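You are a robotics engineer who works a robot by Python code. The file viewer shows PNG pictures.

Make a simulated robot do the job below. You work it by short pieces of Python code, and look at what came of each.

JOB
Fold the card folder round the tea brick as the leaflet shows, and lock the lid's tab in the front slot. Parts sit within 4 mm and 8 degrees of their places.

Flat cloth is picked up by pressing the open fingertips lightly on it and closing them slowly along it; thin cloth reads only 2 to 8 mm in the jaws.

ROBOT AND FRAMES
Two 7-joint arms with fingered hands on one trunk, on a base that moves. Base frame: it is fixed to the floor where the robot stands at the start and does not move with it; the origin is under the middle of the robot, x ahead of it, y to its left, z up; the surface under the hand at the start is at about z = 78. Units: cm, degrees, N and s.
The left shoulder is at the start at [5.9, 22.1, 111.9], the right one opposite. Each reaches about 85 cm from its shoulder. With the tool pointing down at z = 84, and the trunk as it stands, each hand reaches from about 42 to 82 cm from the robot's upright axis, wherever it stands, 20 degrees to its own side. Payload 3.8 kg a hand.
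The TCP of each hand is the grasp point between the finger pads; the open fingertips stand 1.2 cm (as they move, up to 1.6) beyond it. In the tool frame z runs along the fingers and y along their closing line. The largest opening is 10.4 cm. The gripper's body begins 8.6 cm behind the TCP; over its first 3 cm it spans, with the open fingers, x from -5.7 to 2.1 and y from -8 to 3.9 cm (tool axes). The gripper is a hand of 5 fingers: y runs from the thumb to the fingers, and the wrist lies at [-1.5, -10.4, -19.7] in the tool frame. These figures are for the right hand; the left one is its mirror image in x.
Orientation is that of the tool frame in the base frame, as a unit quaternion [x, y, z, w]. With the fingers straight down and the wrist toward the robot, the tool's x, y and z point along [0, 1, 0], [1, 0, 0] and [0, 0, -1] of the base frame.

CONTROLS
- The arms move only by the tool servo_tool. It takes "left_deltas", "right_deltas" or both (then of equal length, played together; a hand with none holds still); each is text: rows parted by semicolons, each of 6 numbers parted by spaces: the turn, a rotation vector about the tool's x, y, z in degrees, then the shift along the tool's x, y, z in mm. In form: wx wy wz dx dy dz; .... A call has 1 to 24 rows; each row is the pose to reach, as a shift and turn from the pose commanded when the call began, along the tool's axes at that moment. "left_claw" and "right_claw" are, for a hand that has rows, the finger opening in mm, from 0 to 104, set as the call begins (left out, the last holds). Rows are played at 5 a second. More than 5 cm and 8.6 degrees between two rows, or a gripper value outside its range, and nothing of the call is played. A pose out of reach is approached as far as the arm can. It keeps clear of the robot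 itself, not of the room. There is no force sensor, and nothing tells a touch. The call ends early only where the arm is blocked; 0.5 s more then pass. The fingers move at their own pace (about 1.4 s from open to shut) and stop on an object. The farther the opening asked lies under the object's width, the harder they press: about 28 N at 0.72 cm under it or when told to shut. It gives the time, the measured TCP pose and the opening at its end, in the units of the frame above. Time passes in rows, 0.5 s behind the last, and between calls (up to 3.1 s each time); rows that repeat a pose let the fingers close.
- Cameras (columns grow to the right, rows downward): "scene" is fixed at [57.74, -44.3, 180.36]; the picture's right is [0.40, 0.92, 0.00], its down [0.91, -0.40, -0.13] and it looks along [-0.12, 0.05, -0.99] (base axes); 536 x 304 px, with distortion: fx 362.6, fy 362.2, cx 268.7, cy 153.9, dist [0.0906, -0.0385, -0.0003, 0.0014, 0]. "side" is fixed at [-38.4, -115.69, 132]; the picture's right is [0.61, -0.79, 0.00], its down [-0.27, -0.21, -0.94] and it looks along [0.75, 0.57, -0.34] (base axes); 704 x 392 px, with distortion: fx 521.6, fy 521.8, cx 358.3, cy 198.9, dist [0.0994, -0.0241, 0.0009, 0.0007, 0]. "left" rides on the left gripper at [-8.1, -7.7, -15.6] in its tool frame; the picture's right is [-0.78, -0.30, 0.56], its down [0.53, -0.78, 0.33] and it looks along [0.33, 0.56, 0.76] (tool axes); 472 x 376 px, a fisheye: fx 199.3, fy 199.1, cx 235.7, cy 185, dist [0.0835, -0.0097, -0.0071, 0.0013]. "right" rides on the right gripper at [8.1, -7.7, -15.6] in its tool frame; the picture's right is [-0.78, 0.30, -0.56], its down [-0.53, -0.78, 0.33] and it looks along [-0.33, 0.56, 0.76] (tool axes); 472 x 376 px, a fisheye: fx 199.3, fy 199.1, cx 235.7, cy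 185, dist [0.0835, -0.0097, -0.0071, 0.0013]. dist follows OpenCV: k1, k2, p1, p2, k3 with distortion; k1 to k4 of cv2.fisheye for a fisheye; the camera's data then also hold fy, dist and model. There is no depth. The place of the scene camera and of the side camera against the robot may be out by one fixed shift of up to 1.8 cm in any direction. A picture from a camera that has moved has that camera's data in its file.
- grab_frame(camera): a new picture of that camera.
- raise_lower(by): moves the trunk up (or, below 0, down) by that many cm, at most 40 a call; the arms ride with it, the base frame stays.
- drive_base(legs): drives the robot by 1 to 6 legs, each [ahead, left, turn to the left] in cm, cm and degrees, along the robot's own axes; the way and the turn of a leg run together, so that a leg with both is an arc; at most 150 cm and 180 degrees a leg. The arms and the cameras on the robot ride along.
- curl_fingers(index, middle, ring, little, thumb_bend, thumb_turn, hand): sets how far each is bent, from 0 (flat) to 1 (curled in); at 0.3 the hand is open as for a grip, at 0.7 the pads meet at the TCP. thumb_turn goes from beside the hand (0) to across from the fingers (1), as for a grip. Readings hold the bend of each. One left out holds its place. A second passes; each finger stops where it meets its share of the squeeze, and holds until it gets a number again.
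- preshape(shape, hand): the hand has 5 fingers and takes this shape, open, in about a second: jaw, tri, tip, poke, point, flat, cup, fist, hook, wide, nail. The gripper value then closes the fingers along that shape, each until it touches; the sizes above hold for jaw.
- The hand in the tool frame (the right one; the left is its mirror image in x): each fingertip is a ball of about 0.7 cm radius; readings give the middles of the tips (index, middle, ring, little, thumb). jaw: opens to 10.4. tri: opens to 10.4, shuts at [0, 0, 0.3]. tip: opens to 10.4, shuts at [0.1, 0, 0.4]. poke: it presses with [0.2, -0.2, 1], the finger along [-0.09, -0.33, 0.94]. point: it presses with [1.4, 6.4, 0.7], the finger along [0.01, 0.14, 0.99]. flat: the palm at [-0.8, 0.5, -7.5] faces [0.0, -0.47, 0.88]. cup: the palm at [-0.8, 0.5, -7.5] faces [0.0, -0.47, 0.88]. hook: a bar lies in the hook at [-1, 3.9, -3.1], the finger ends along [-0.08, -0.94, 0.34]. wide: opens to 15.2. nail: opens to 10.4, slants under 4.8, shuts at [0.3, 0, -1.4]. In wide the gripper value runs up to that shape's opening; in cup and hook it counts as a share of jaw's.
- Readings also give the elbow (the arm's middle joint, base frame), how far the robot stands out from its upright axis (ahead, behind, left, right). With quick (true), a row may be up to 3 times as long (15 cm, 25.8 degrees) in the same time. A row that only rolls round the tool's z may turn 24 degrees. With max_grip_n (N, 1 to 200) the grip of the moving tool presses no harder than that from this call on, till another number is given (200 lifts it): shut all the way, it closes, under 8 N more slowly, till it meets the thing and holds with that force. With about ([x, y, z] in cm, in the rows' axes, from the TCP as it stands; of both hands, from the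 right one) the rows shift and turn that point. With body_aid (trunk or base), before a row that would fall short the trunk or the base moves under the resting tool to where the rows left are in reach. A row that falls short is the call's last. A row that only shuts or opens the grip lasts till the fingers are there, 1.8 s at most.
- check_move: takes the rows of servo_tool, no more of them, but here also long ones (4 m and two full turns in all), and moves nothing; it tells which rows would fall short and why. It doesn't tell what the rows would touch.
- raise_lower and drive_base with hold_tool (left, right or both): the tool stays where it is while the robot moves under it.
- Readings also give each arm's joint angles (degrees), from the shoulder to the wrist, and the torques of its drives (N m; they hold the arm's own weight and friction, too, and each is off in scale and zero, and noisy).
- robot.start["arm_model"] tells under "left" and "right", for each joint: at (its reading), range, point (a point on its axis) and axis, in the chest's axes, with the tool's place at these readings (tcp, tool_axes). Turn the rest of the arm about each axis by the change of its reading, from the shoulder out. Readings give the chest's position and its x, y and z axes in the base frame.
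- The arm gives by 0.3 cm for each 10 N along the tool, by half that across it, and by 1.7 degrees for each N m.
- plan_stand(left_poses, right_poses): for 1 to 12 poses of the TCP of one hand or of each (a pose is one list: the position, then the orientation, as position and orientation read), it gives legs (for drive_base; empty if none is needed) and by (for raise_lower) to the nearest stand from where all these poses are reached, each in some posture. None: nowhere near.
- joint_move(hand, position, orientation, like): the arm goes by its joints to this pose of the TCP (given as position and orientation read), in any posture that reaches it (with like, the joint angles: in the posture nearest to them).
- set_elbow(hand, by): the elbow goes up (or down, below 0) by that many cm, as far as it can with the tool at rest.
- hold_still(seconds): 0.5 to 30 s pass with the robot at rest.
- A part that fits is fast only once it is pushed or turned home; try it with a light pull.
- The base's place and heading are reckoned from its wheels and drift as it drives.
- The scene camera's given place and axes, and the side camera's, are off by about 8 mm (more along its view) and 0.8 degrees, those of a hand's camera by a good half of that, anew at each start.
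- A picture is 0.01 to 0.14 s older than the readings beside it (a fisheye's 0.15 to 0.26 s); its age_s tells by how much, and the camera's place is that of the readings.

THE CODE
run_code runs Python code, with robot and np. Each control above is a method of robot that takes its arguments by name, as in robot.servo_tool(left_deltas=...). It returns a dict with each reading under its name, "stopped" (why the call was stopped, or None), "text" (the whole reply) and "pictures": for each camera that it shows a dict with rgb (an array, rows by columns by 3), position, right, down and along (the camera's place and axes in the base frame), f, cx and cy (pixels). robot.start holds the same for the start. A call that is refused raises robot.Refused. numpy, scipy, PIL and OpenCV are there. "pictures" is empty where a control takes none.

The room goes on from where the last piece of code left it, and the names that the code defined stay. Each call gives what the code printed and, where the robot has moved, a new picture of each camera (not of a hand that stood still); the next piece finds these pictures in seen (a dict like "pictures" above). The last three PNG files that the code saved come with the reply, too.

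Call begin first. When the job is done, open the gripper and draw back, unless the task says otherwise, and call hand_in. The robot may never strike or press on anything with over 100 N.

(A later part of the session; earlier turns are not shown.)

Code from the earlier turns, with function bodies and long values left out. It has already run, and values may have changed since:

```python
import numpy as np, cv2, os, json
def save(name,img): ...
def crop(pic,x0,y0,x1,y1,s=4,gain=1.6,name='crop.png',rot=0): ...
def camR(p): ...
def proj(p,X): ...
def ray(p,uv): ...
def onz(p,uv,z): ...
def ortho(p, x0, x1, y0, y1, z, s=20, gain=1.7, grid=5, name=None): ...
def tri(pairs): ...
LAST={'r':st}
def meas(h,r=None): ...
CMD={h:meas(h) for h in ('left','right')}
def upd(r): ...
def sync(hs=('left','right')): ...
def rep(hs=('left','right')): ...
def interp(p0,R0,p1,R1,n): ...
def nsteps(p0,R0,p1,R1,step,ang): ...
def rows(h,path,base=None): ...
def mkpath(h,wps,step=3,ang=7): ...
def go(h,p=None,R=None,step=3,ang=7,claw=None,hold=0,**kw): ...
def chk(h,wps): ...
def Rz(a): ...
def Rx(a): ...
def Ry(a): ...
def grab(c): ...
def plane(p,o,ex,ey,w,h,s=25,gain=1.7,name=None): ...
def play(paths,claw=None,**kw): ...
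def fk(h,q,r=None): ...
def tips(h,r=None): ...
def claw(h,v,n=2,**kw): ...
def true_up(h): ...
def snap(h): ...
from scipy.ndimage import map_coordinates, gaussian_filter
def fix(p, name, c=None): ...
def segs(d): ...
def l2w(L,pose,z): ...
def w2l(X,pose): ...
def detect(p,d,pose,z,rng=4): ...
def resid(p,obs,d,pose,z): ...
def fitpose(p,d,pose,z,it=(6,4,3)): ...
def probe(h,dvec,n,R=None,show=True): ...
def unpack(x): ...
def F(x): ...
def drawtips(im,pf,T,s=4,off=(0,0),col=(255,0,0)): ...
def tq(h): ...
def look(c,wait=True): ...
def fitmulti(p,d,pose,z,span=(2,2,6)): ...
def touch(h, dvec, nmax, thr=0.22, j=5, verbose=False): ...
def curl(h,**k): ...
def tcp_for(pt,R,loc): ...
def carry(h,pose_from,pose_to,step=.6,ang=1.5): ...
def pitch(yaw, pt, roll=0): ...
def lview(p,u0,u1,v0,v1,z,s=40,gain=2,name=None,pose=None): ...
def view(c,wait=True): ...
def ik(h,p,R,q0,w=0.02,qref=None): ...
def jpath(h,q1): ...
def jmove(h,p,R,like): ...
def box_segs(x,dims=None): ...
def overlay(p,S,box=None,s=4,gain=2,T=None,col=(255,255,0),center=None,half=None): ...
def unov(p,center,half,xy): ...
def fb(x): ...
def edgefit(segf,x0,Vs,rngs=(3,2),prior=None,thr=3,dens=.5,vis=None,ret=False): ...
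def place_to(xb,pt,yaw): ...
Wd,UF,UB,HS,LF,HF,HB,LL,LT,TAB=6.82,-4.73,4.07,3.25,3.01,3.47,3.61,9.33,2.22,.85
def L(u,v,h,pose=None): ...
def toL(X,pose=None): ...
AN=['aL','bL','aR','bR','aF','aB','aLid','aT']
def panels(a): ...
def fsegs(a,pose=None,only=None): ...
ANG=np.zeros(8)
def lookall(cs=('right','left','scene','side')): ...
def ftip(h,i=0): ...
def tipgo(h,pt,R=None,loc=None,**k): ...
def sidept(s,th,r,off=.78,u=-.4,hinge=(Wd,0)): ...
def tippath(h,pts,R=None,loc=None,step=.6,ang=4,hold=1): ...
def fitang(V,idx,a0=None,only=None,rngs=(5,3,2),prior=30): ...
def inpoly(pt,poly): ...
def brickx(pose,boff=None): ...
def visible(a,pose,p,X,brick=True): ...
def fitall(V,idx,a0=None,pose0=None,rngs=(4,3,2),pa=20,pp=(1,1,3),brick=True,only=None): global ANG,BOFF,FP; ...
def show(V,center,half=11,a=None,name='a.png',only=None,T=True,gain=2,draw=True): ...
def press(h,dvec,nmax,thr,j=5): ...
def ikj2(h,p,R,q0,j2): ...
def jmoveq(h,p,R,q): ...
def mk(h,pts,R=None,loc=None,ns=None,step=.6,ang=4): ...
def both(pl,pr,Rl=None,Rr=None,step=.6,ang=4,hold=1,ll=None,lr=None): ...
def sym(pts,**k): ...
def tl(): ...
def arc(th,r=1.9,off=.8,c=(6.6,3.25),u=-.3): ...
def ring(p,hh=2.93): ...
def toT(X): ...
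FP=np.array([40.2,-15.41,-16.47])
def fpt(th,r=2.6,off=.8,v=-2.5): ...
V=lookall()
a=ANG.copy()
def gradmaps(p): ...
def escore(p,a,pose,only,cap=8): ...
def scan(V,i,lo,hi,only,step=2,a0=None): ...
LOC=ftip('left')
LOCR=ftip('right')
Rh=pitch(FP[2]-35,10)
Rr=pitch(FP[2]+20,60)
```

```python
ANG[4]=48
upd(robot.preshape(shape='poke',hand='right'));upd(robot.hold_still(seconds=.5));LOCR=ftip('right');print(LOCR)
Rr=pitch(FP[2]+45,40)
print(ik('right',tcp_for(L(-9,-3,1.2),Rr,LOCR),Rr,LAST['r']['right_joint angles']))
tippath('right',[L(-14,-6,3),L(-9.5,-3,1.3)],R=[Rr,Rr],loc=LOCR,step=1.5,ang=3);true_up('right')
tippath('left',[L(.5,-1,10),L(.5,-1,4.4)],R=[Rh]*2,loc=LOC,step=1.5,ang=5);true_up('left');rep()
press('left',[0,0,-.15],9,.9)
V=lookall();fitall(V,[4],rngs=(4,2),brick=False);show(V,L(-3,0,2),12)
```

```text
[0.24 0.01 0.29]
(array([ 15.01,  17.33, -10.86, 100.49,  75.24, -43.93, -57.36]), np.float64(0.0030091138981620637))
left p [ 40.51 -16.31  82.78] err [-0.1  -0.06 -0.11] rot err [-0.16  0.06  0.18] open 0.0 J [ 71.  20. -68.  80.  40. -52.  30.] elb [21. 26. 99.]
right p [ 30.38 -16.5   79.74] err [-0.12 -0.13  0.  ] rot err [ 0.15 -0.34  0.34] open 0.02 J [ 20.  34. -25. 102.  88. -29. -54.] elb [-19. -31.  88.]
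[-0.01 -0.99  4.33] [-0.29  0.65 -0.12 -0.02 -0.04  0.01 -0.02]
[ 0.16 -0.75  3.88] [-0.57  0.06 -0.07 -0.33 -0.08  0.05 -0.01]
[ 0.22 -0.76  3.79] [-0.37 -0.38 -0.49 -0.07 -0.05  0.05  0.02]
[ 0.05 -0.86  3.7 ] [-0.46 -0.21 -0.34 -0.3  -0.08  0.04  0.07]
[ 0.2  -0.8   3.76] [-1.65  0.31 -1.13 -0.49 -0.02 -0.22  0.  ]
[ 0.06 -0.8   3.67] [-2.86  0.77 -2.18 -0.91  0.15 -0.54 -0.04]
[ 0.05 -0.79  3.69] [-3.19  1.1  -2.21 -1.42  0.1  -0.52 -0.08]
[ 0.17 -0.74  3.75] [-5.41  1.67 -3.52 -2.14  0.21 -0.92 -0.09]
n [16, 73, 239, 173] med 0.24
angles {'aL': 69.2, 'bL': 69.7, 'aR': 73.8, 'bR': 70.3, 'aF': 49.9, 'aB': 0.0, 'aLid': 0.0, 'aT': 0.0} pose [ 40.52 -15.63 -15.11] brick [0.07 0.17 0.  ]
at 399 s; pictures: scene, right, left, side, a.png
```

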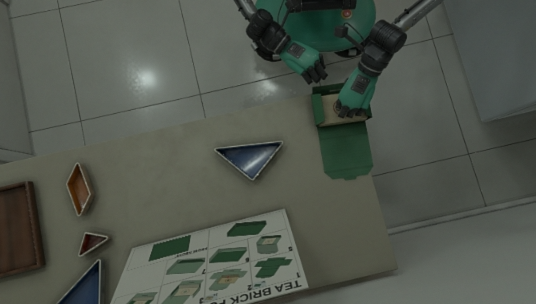

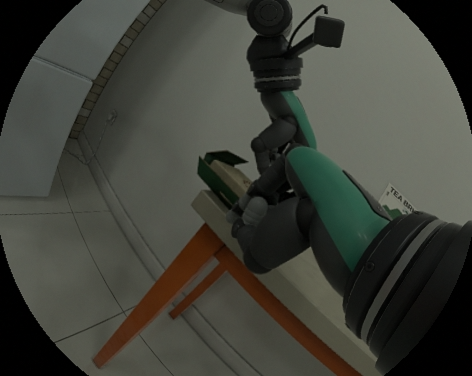

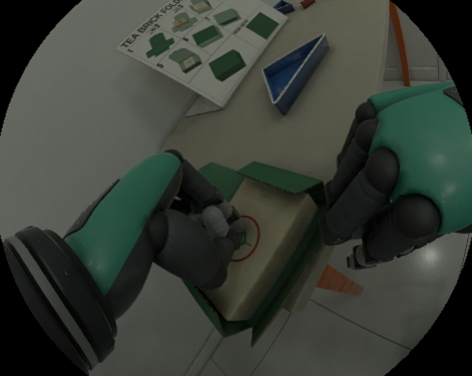

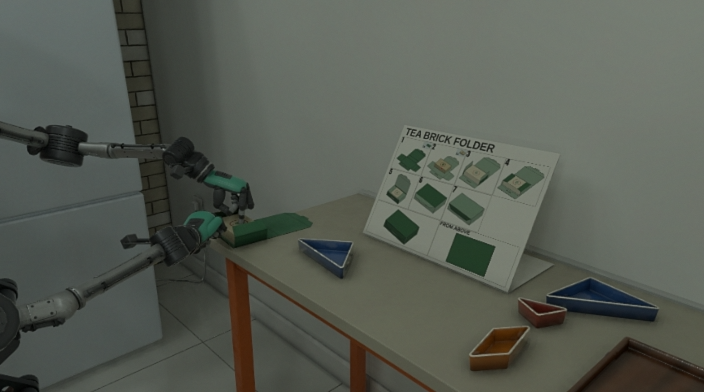

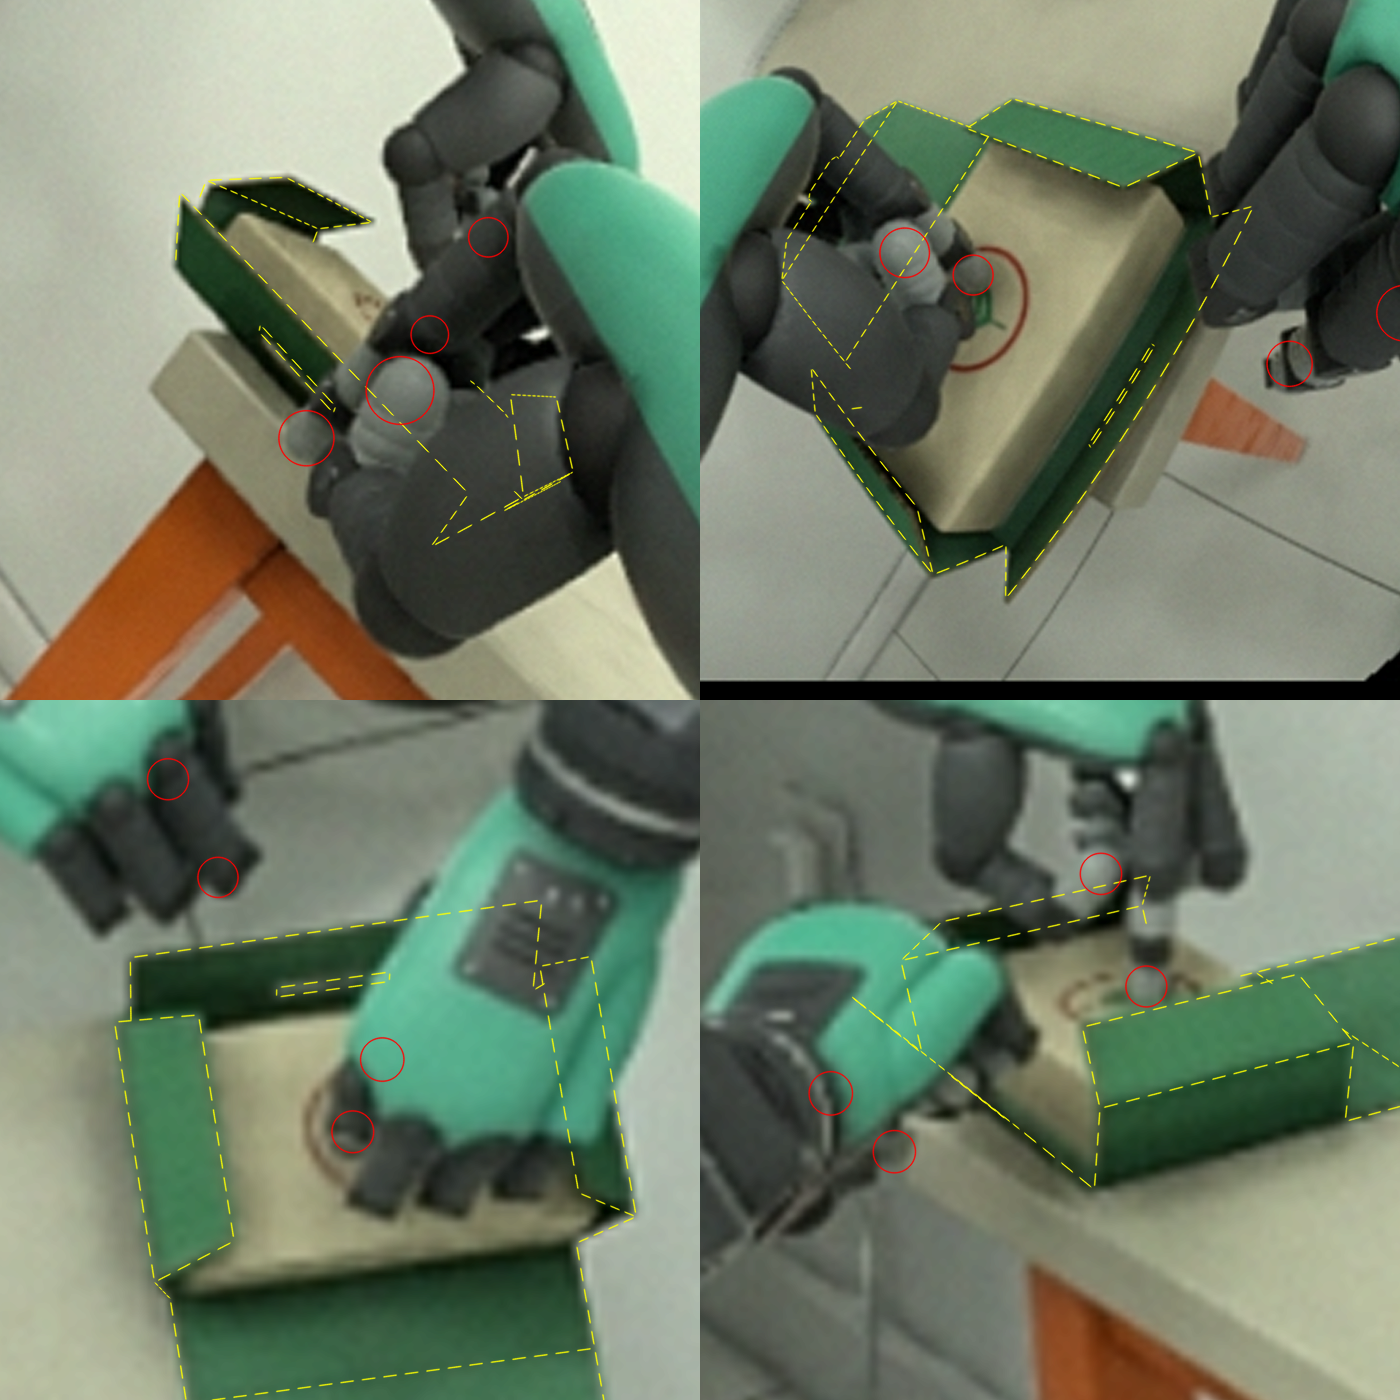

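```python
Rr=pitch(FP[2]+22,32)
tippath('right',[L(-10,-2.6,1.9)],R=[Rr],loc=LOCR,step=1,ang=3);true_up('right');rep(['right']);tl()
tippath('right',[L(-7.5,-2.6,1.9),L(-5.7,-2.6,2.1)],loc=LOCR,step=.3,hold=2);tl()
V=lookall();a=ANG.copy();a[4]=scan(V,4,70,110,['F','slot']);fitall(V,[4],a,rngs=(3,2),brick=False);show(V,L(-3,0,2),11)
```

```text
right p [ 30.21 -15.72  80.38] err [0.16 0.07 0.02] rot err [-0.29 -0.09  0.02] open 0.02 J [  9.  14. -18. 116.  20. -41.  -6.] elb [-21. -20.  83.]
L [ 0.13 -0.75  3.75] [14.4  -0.3   2.88  1.67 -0.14  0.01 -0.11] 
R [-9.95 -2.61  1.84] [ 6.31  0.18  1.97  6.48  0.14  1.3  -0.19]
L [-0.53 -0.53  3.89] [14.91 -1.13  3.34  2.85  0.1   0.07 -0.02] 
R [-5.42 -2.63  1.99] [ 8.31  0.35  3.06  6.26 -0.19  1.54 -0.21]
aF 90.0 {'right': 82.0, 'left': 94.0, 'scene': 74.0, 'side': 92.0}
n [50, 74, 209, 174] med 0.27
angles {'aL': 69.2, 'bL': 69.7, 'aR': 73.8, 'bR': 70.3, 'aF': 85.8, 'aB': 0.0, 'aLid': 0.0, 'aT': 0.0} pose [ 40.52 -15.61 -15.12] brick [0.07 0.17 0.  ]
at 407 s; pictures: scene, right, side, a.png
```

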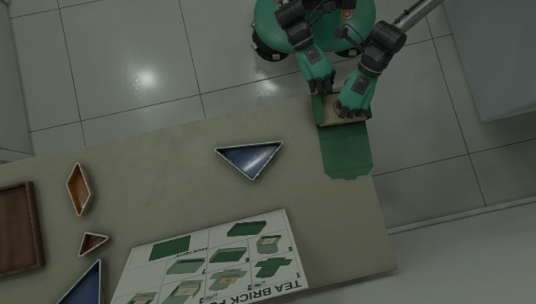

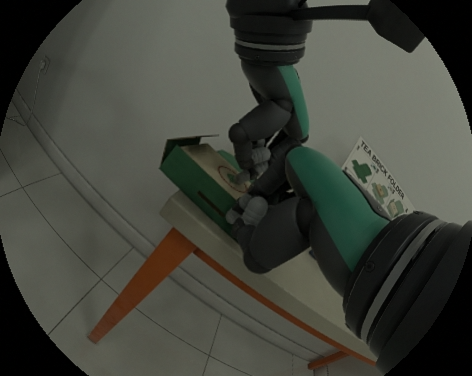

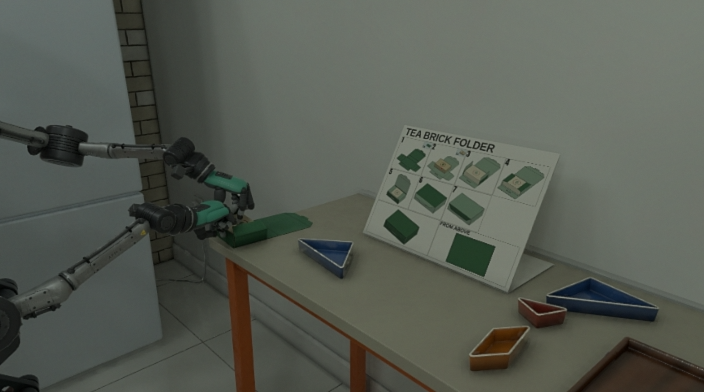

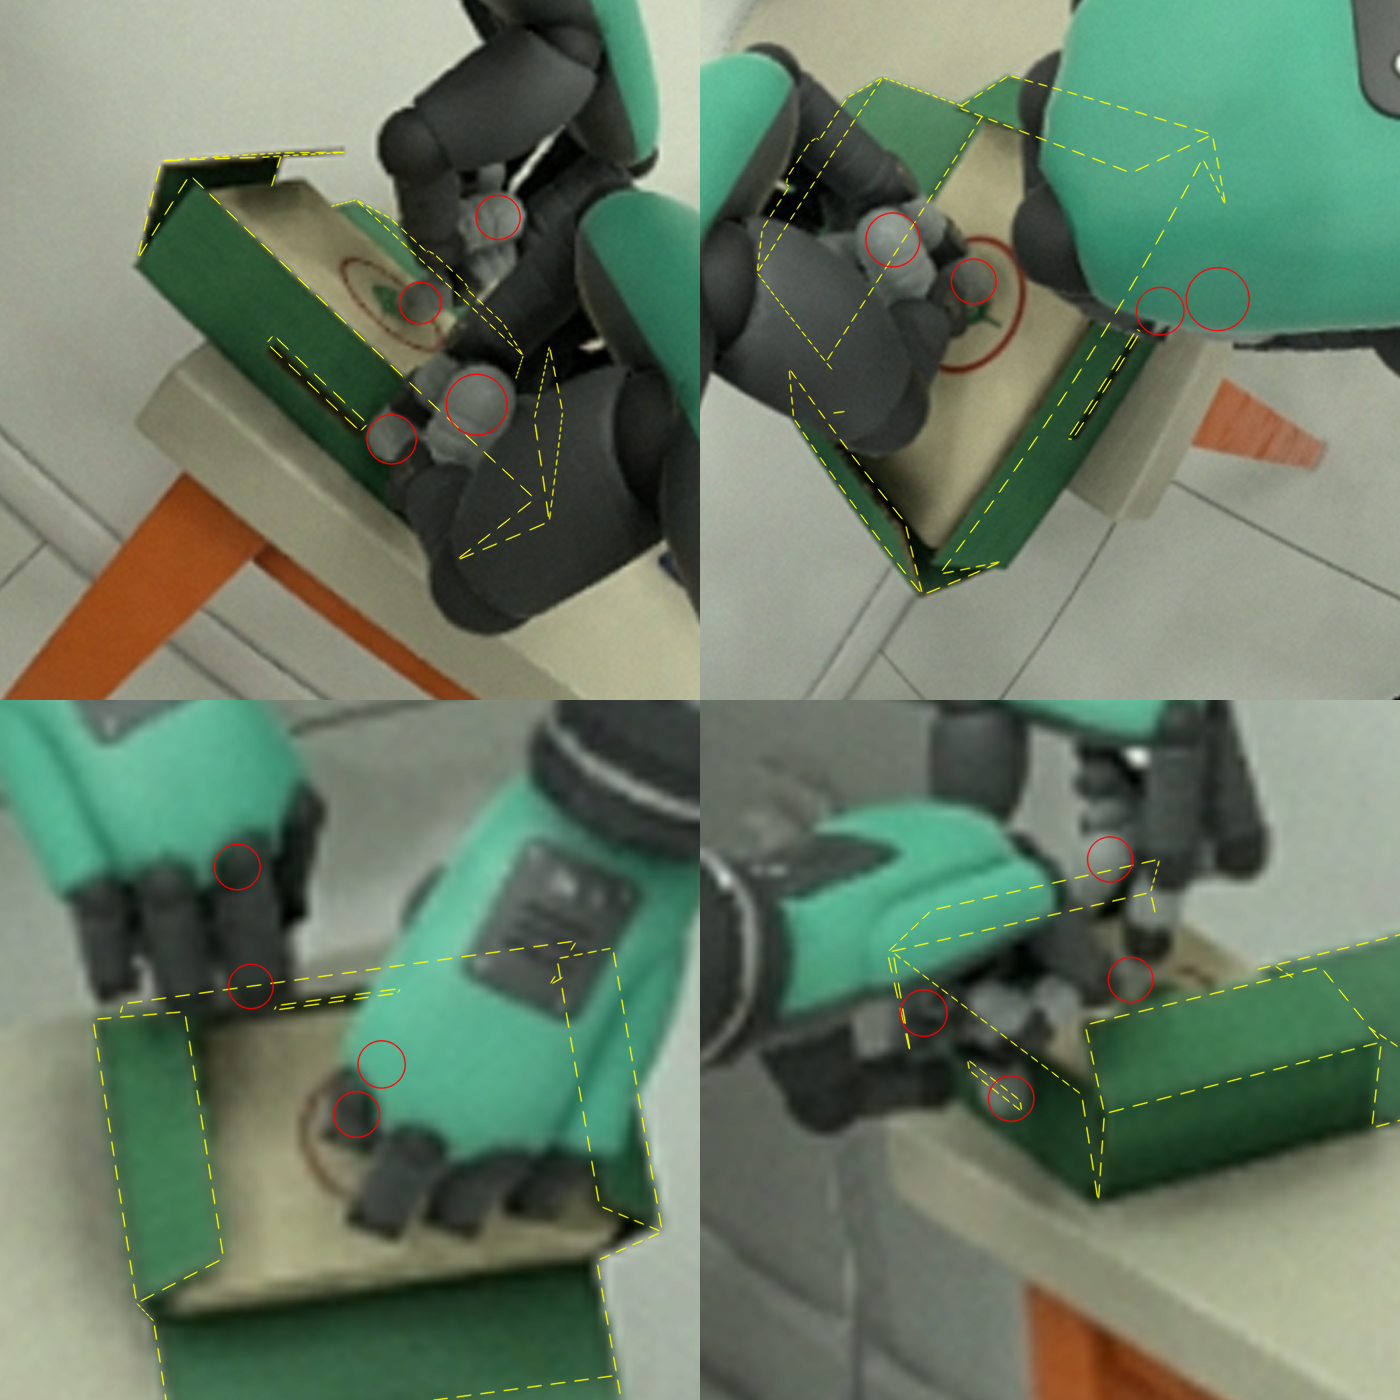

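```python
tippath('right',[L(-5.1,-2.6,2.1)],loc=LOCR,step=.15,hold=12);tl()
V=lookall();a=ANG.copy();a[4]=scan(V,4,90,115,['F','slot']);fitall(V,[4],a,rngs=(2,2),brick=False);show(V,L(-3,0,2),11)
tippath('right',[L(-7.5,-2.6,1.9),L(-9,-2.6,1.9),L(-14,-5,2)],loc=LOCR,step=.4);tl()
V=lookall();a=ANG.copy();a[4]=scan(V,4,40,100,['F','slot']);fitall(V,[4],a,rngs=(2,2),brick=False);show(V,L(-3,0,2),11,name='b.png')
```

```text
L [-0.33 -0.44  3.81] [14.58 -2.02  2.78  3.44  0.28  0.48  0.06] 
R [-4.96 -2.48  2.12] [ 9.43 -1.18  2.3   6.39  0.09  2.03 -0.16]
aF 106.0 {'right': 90.0, 'left': 108.0, 'scene': 106.0, 'side': 100.0}
n [42, 66, 199, 182] med 0.28
angles {'aL': 69.2, 'bL': 69.7, 'aR': 73.8, 'bR': 70.3, 'aF': 98.3, 'aB': 0.0, 'aLid': 0.0, 'aT': 0.0} pose [ 40.82 -15.7  -14.31] brick [0.07 0.17 0.  ]
L [-1.15 -0.47  3.68] [15.51 -1.23  3.23  2.42 -0.07  0.14 -0.07] 
R [-13.89  -4.79   2.13] [ 5.2   1.26  2.46  6.22  0.07  1.27 -0.2 ]
aF 70.0 {'right': 66.0, 'left': 60.0, 'scene': 68.0, 'side': 40.0}
n [85, 64, 214, 195] med 0.3
angles {'aL': 69.2, 'bL': 69.7, 'aR': 73.8, 'bR': 70.3, 'aF': 71.2, 'aB': 0.0, 'aLid': 0.0, 'aT': 0.0} pose [ 40.8  -15.66 -14.25] brick [0.07 0.17 0.  ]
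at 417 s; pictures: scene, right, side, a.png, b.png
```

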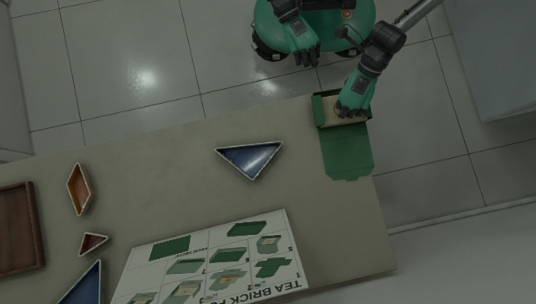

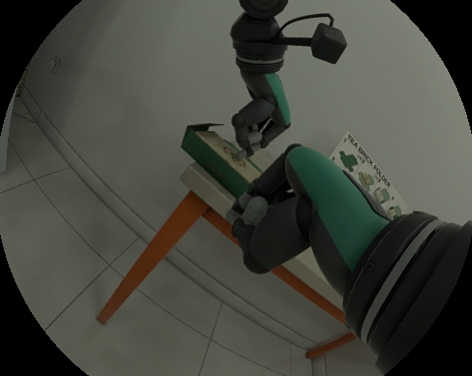

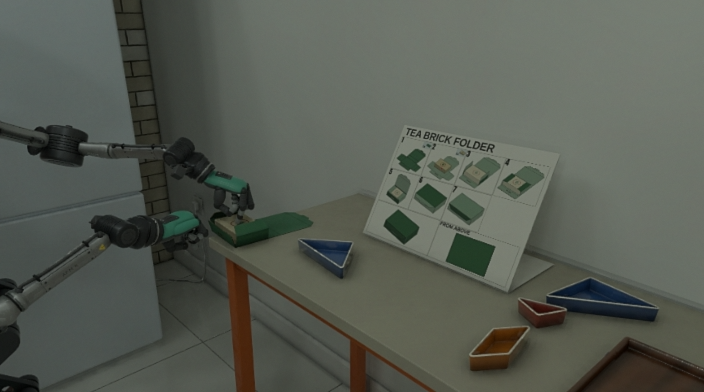

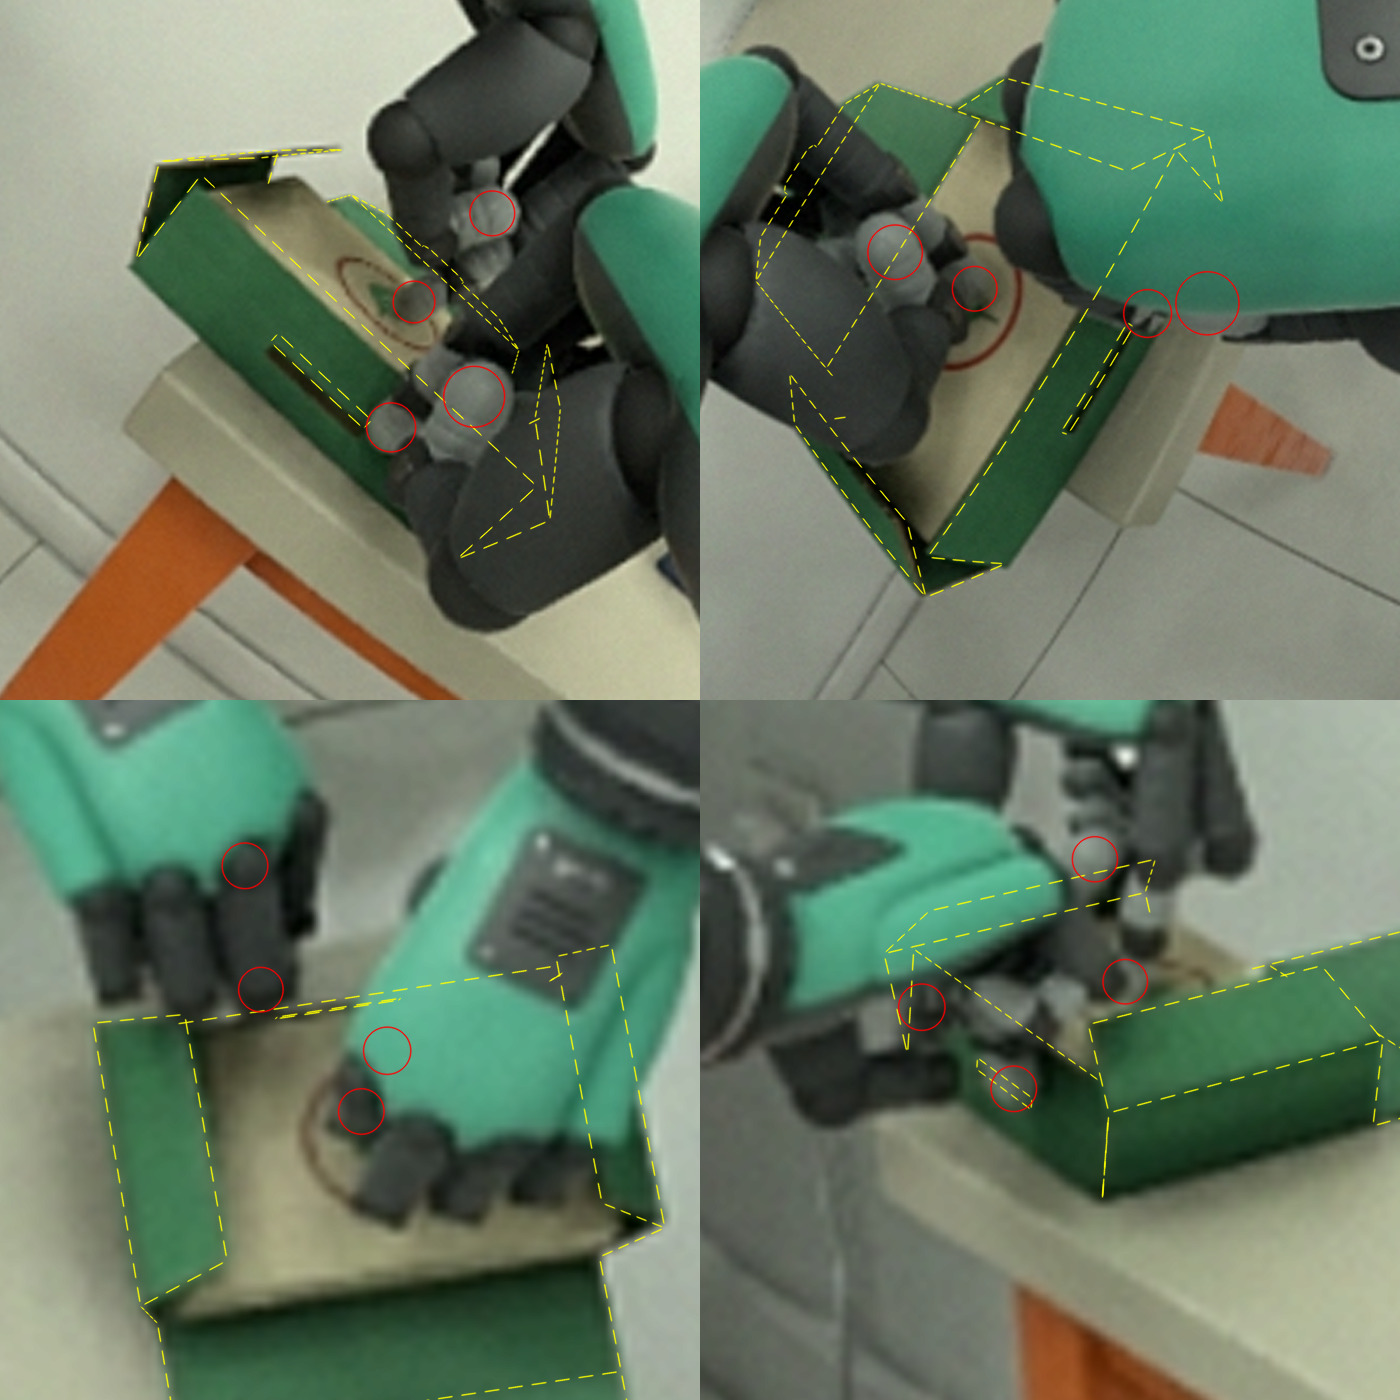

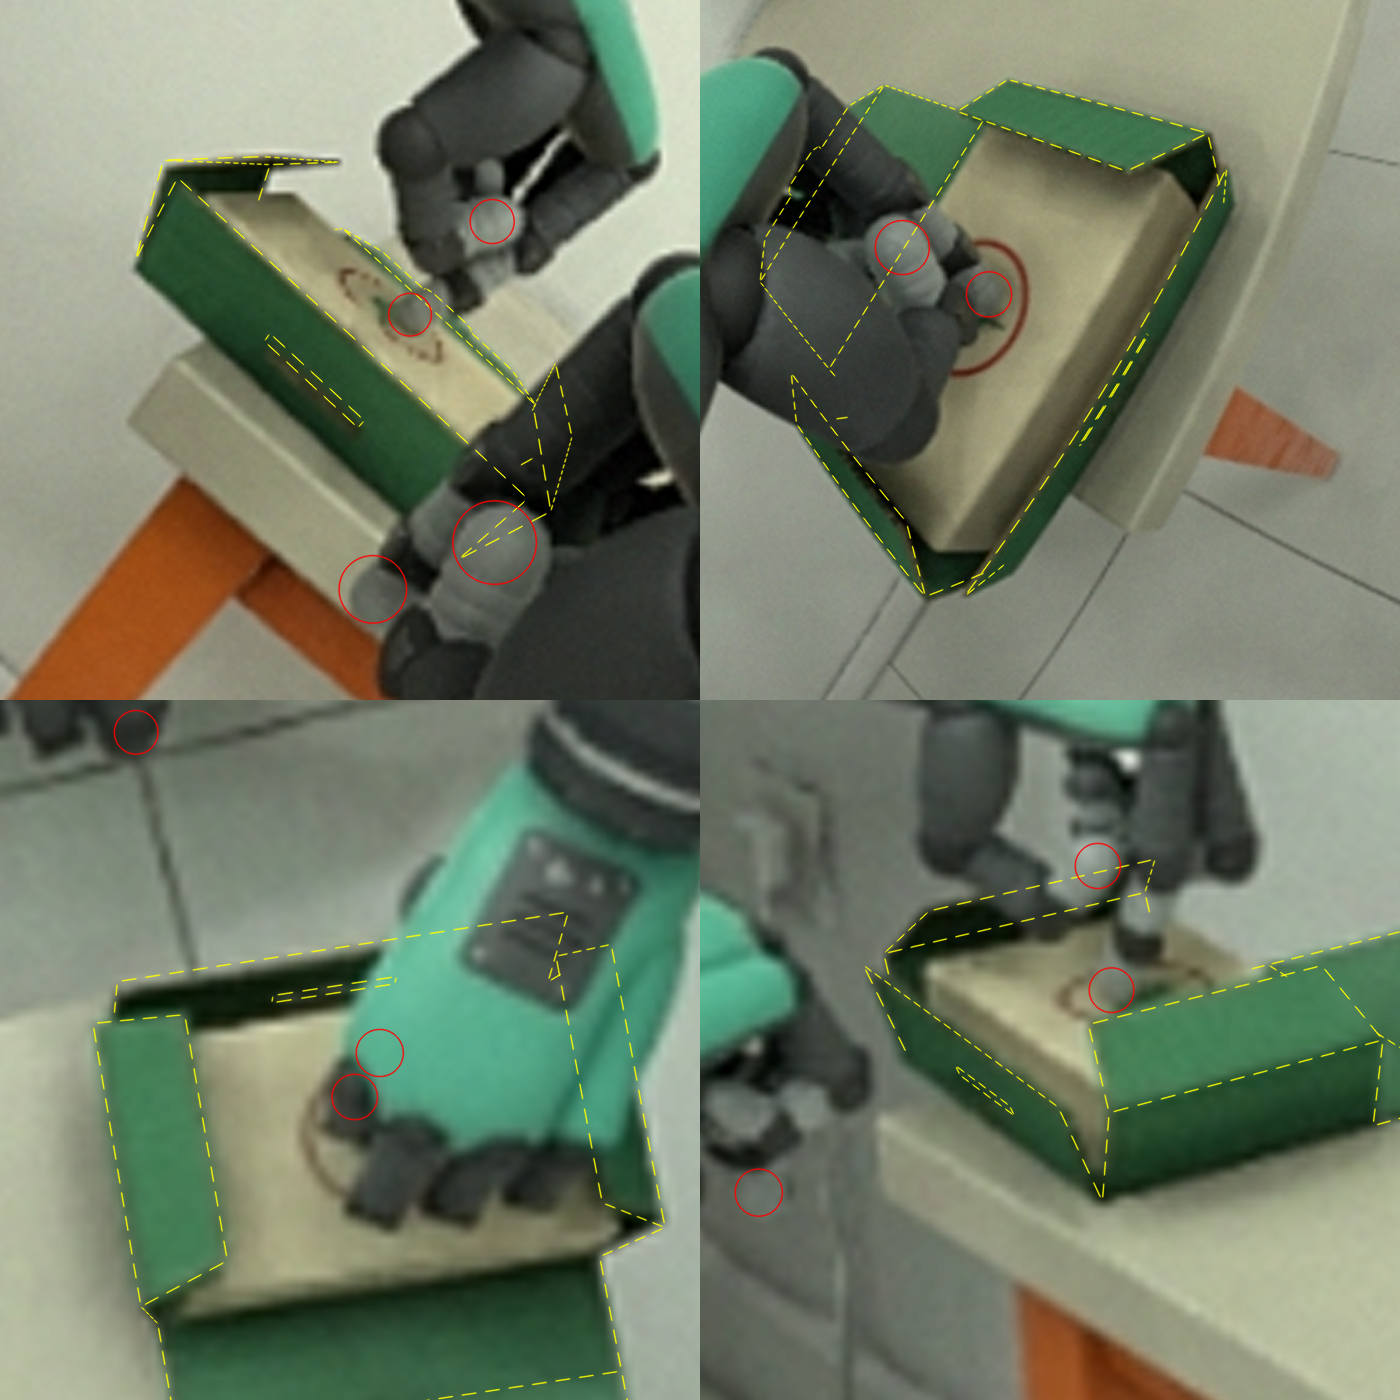

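```python
go('left',CMD['left'][0]+[0,0,5],step=1)
def frame(zdir,ydir):
    z=np.array(zdir,float);z/=np.linalg.norm(z);y=np.array(ydir,float);y-=z*(z@y);y/=np.linalg.norm(y)
    return Rz(FP[2])@np.c_[np.cross(y,z),y,z]
Rk=Rz(12)@frame([0,-1,0],[1,0,0])
print(toT(np.array([L(10.5,6.82,0),L(7.7,6.82,0),L(14,6.82,0)])))
q=np.array(LAST['r']['left_joint angles'])
for pp in (L(10.5,12,6),L(10.5,6,-1.5),L(9,5,6),L(4,5,11),L(-2,5,8),L(-3,5,4.5)):
    q,e=ikj2('left',tcp_for(pp,Rk,LOC),Rk,q,40);print(q,round(e,2),fk('left',q)[2][[3,5]].ravel())
print(chk('left',[(tcp_for(L(5,14,10),Rh,LOC),Rh),(tcp_for(L(8,14,6),Rk,LOC),Rk),(tcp_for(L(10.5,6,-1.5),Rk,LOC),Rk)]))
```

```text
[[17.99 -1.86]
 [15.2  -2.09]
 [21.48 -1.57]]
[ 70.18  30.1  -89.98  49.07  52.75  30.76 113.35] 0.02 [20.59 30.88 98.41 43.88 13.87 82.51]
[ 64.77   5.48 -89.82  13.88  45.54  39.94 120.54] 0.75 [17.07 19.13 94.78 41.61  8.05 75.83]
[ 69.82  25.24 -89.99  53.02  66.91  26.58  97.08] 0.02 [20.46 28.47 97.79 40.7   7.45 82.52]
[ 71.84  38.61 -89.99  79.72  96.51  22.91  65.9 ] 0.0 [ 20.55  34.98 100.07  35.87   8.68  87.5 ]
[  84.56   40.   -116.16   90.37  111.57   41.26   61.09] 0.0 [ 21.88  35.36 104.04  30.06  10.15  84.5 ]
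[  72.99   40.   -106.31   86.53  103.31   39.     61.  ] 0.0 [20.26 35.82 99.98 29.09 10.4  81.  ]
left hand would fall short: row 3 (row 3: the arm is stretched; short by 1.3 cm and 0.0 degrees; the last pose is in reach with the trunk moved by -10.0 cm; with body_aid the robot looks for a place from which the rows are in reach)
left fingertips at the last pose, as now bent (base frame): [[52.0, -12.3, 76.6], [51.7, -7.3, 75.5], [51.5, -6.5, 73.9], [51.4, -5.8, 72.7], [51.8, -7.9, 77.0]]
at 419 s; pictures: scene, left, side
```

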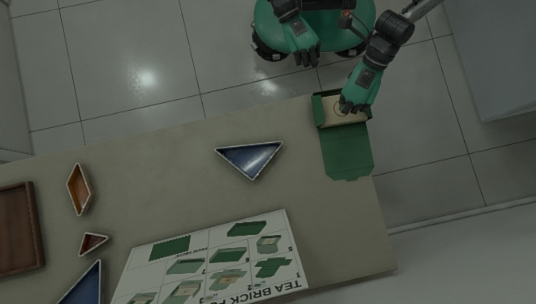

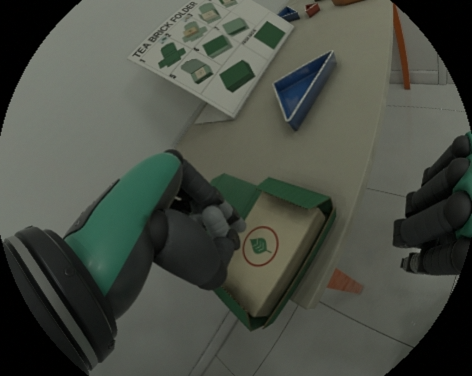

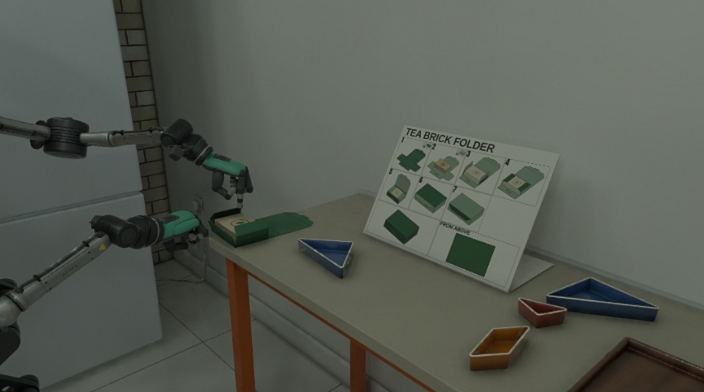

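```python
tippath('left',[L(3,18,12)],loc=LOC,step=2.5)
r=upd(robot.raise_lower(by=-10,hold_tool='both'));print(r['stopped'],r['chest position'],r['chest axes']);sync();rep()
curl('left',thumb_turn=0,thumb_bend=0.2);upd(robot.hold_still(seconds=1));print(LAST['r']['left_fingertips']);LOC=ftip('left')
Rk=Rz(5)@frame([0,-1,0],[1,0,0])
print(chk('left',[(tcp_for(L(8,14,6),Rk,LOC),Rk),(tcp_for(L(10.5,6,-1.5),Rk,LOC),Rk),(tcp_for(L(4,5.5,11),Rk,LOC),Rk),(tcp_for(L(-3,5.5,4.5),Rk,LOC),Rk)]))
```

```text
None [-12.53, 6.74, 101.26] [[0.8861, -0.3284, -0.327], [0.3475, 0.9377, 0.0], [0.3066, -0.1136, 0.945]]
left p [48.12  1.78 90.5 ] err [0. 0. 0.] rot err [0. 0. 0.] open 0.0 J [ 89.  50. -51. 100.  70. -69.  14.] elb [25. 39. 95.]
right p [ 25.97 -17.43  80.6 ] err [0. 0. 0.] rot err [0. 0. 0.] open 0.02 J [ 14.  18. -10. 143.  22. -63.   1.] elb [-19. -24.  72.]
[0.71, 0.93, 0.95, 0.96, 0.5, 0.75] [[-0.17, -0.08, 0.28], [0.94, -0.38, -4.7], [2.56, -0.73, -5.48], [3.74, -0.77, -6.21], [-4.01, -2.71, -0.93]]
[[-0.28, -0.35, 0.13], [0.94, -0.38, -4.7], [2.56, -0.73, -5.48], [3.74, -0.77, -6.21], [-7.12, -6.47, -2.44]]
every row is in reach
left fingertips at the last pose, as now bent (base frame): [[39.3, -9.8, 82.7], [40.0, -4.9, 81.5], [39.8, -4.1, 79.9], [39.8, -3.4, 78.7], [33.8, -6.1, 89.5]]
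at 425 s; pictures: scene, left, side
```

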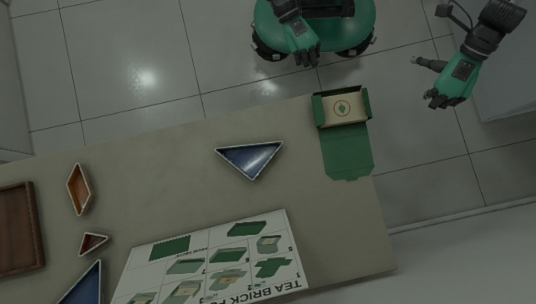

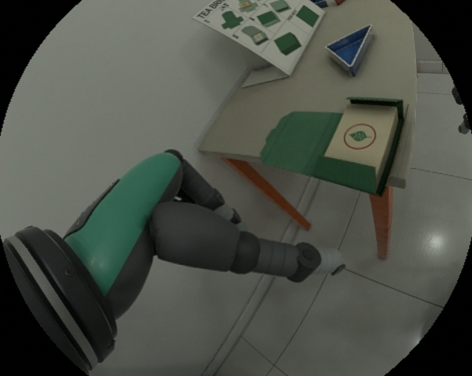

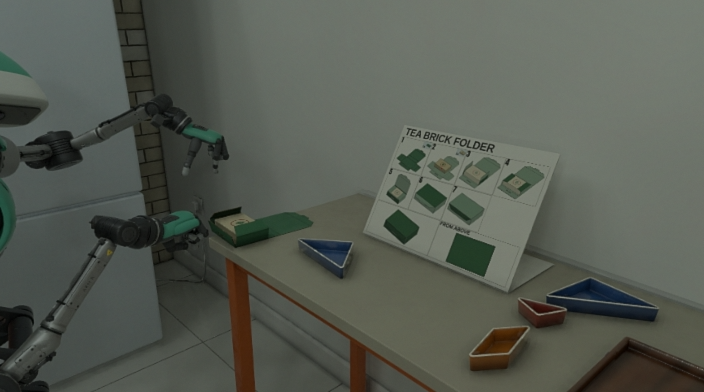

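```python
upd(robot.hold_still(seconds=1.5));print(LAST['r']['left_fingertips'],LAST['r']['left_bend']);LOC=ftip('left')
tippath('left',[L(9,15,5),L(10.5,11,-1.6)],R=[Rk,Rk],loc=LOC,step=1.5,ang=5);true_up('left')
Rr=pitch(FP[2]+50,8)
print(chk('right',[(L(-12,-14,10),Rr)]))
go('right',L(-12,-14,10),Rr,step=2,ang=5)
upd(robot.preshape(shape='point',hand='right'));upd(robot.hold_still(seconds=1.5));LOCR=ftip('right');print(LAST['r']['right_fingertips'])
tippath('right',[L(-2,-1,9),L(-1,-.5,5.5)],loc=LOCR,step=1.5);true_up('right');rep();print(toL(tips('left')),toL(tips('right')))
V=lookall();fitall(V,[4],rngs=(3,2),brick=False);show(V,L(4,3,2),15)
```

```text
[[-0.28, -0.35, 0.13], [0.94, -0.38, -4.7], [2.56, -0.73, -5.48], [3.74, -0.77, -6.21], [-10.71, -3.75, -8.04]] [0.72, 0.93, 0.95, 0.96, 0.24, 0.08]
every row is in reach
right fingertips at the last pose, as now bent (base frame): [[25.6, -25.9, 87.9], [25.3, -27.5, 92.7], [25.9, -29.1, 93.5], [26.4, -30.2, 94.2], [24.6, -26.2, 92.2]]
[[1.26, 5.93, 0.26], [-0.92, -0.7, -5.63], [-2.5, -1.02, -6.29], [-3.73, -1.0, -6.77], [1.8, 3.08, -2.72]]
left p [54.29 -7.47 76.36] err [0.24 0.04 0.02] rot err [-0.1   0.24  0.3 ] open 12.6 J [ 51.  20. -22.  64. 119. -32.  -1.] elb [18. 29. 78.]
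right p [ 35.5  -20.4   83.09] err [-0.15 -0.02 -0.06] rot err [-0.05  0.15 -0.27] open 0.02 J [ 62.  23. -21. 100.  59. -88. -19.] elb [ -1. -32.  82.]
[[10.98 11.02 -1.54]
 [10.24 15.9  -2.81]
 [ 9.82 16.64 -4.43]
 [ 9.7  17.36 -5.61]
 [ 6.74 19.25  8.95]] [[-1.11 -0.57  5.42]
 [-4.21 -7.61 10.35]
 [-3.27 -8.94 10.96]
 [-2.36 -9.77 11.44]
 [-3.61 -2.69  7.99]]
n [90, 87, 218, 188] med 0.28
angles {'aL': 69.2, 'bL': 69.7, 'aR': 73.8, 'bR': 70.3, 'aF': 74.7, 'aB': 0.0, 'aLid': 0.0, 'aT': 0.0} pose [ 40.78 -15.67 -14.06] brick [0.07 0.17 0.  ]
at 443 s; pictures: scene, right, left, side, a.png
```

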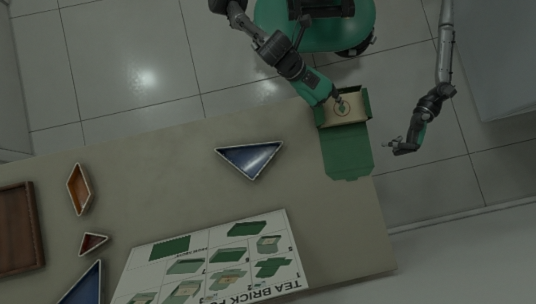

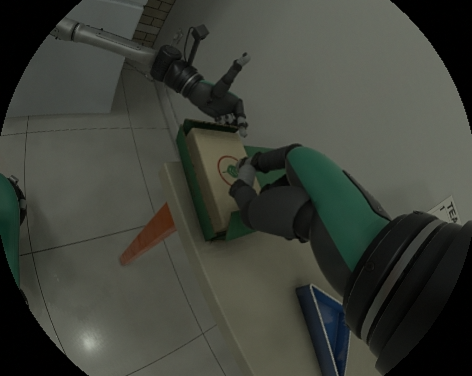

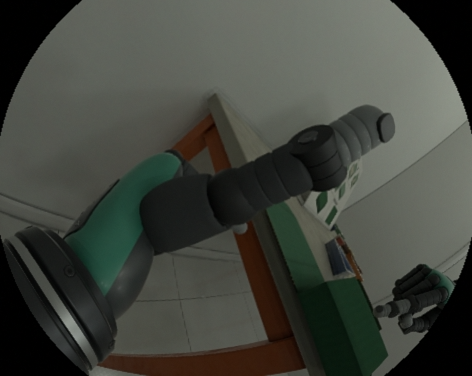

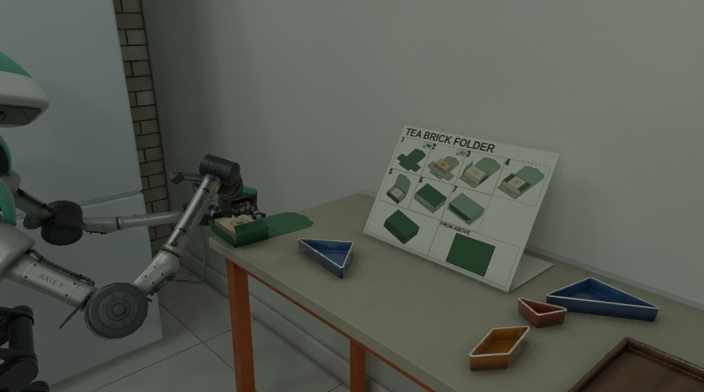

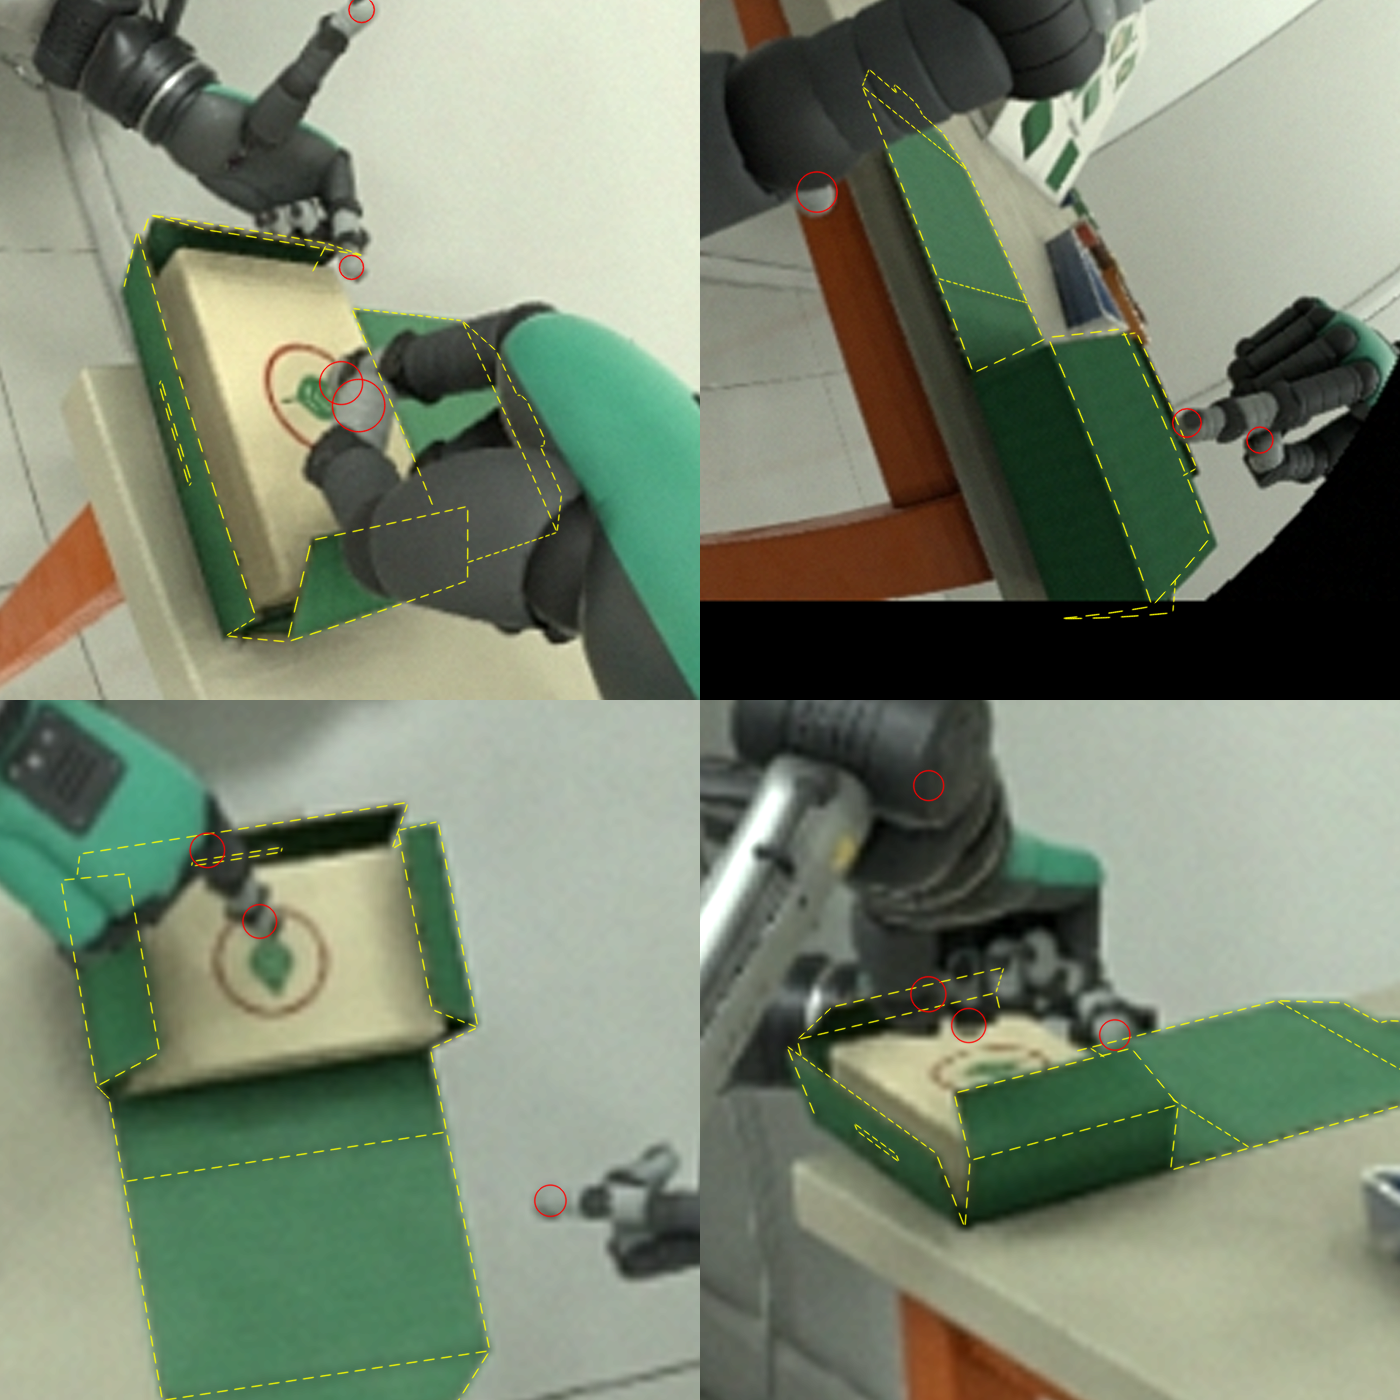

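```python
tippath('right',[L(-1,-.5,4.1)],loc=LOCR,step=.5)
press('right',[0,0,-.15],8,.75)
def bpt(th,r=6.6,off=.85,v=5.2):
    t=np.radians(th);return L(UB+r*np.cos(t)+off*np.sin(t),v,r*np.sin(t)-off*np.cos(t))
tippath('left',[L(10.6,6.1,-1.5)],loc=LOC,step=.7);tl()
tippath('left',[bpt(t,v=6.1 if t<16 else max(5.0,6.1-(t-16)*.08)) for t in range(0,46,5)],loc=LOC,step=.4);tl()
V=lookall();a=ANG.copy();a[5]=42;a[6]=6;fitall(V,[5,6,7],a,rngs=(8,6,4,2),brick=False);show(V,L(6,2,4),15)
```

```text
[-0.99 -0.69  3.89] [ 0.07  1.1   0.45  0.26  0.13  0.08 -0.02]
[-1.2  -0.56  3.66] [ 0.16 -0.2   0.12 -0.04  0.05  0.03 -0.03]
[-1.04 -0.71  3.62] [ 0.22  1.04  0.26 -0.11 -0.    0.03  0.01]
[-0.95 -0.47  3.63] [-0.63  0.31 -0.3   0.19  0.07 -0.18  0.02]
[-1.   -0.11  3.64] [ 0.8   0.33  0.12  0.06  0.07 -0.03 -0.03]
[-1.02 -0.33  3.43] [-0.67  1.28  0.21  0.09  0.05 -0.18  0.02]
[-0.82 -0.34  3.45] [-1.57  1.5  -0.83 -0.46 -0.17 -0.43 -0.06]
[-0.89 -0.28  3.39] [-2.21  1.58 -1.43 -0.62 -0.16 -0.69 -0.12]
L [10.98  6.2  -1.5 ] [18.36 -0.4   1.97  7.49  0.36  0.38  0.05] 
R [-0.98 -0.28  3.39] [ 9.57  2.89  3.65  3.01 -0.08  0.03 -0.33]
L [10.07  4.81  3.99] [17.97 -0.29  4.2   6.62  0.41  0.62 -0.03] 
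R [-1.04 -0.23  3.31] [10.75  2.77  3.9   3.26  0.    0.08 -0.23]
n [102, 47, 178, 176] med 0.27
angles {'aL': 69.2, 'bL': 69.7, 'aR': 73.8, 'bR': 70.3, 'aF': 74.7, 'aB': 34.5, 'aLid': 10.8, 'aT': 1.3} pose [ 40.8  -15.69 -13.98] brick [0.07 0.17 0.  ]
at 457 s; pictures: scene, right, left, side, a.png
```

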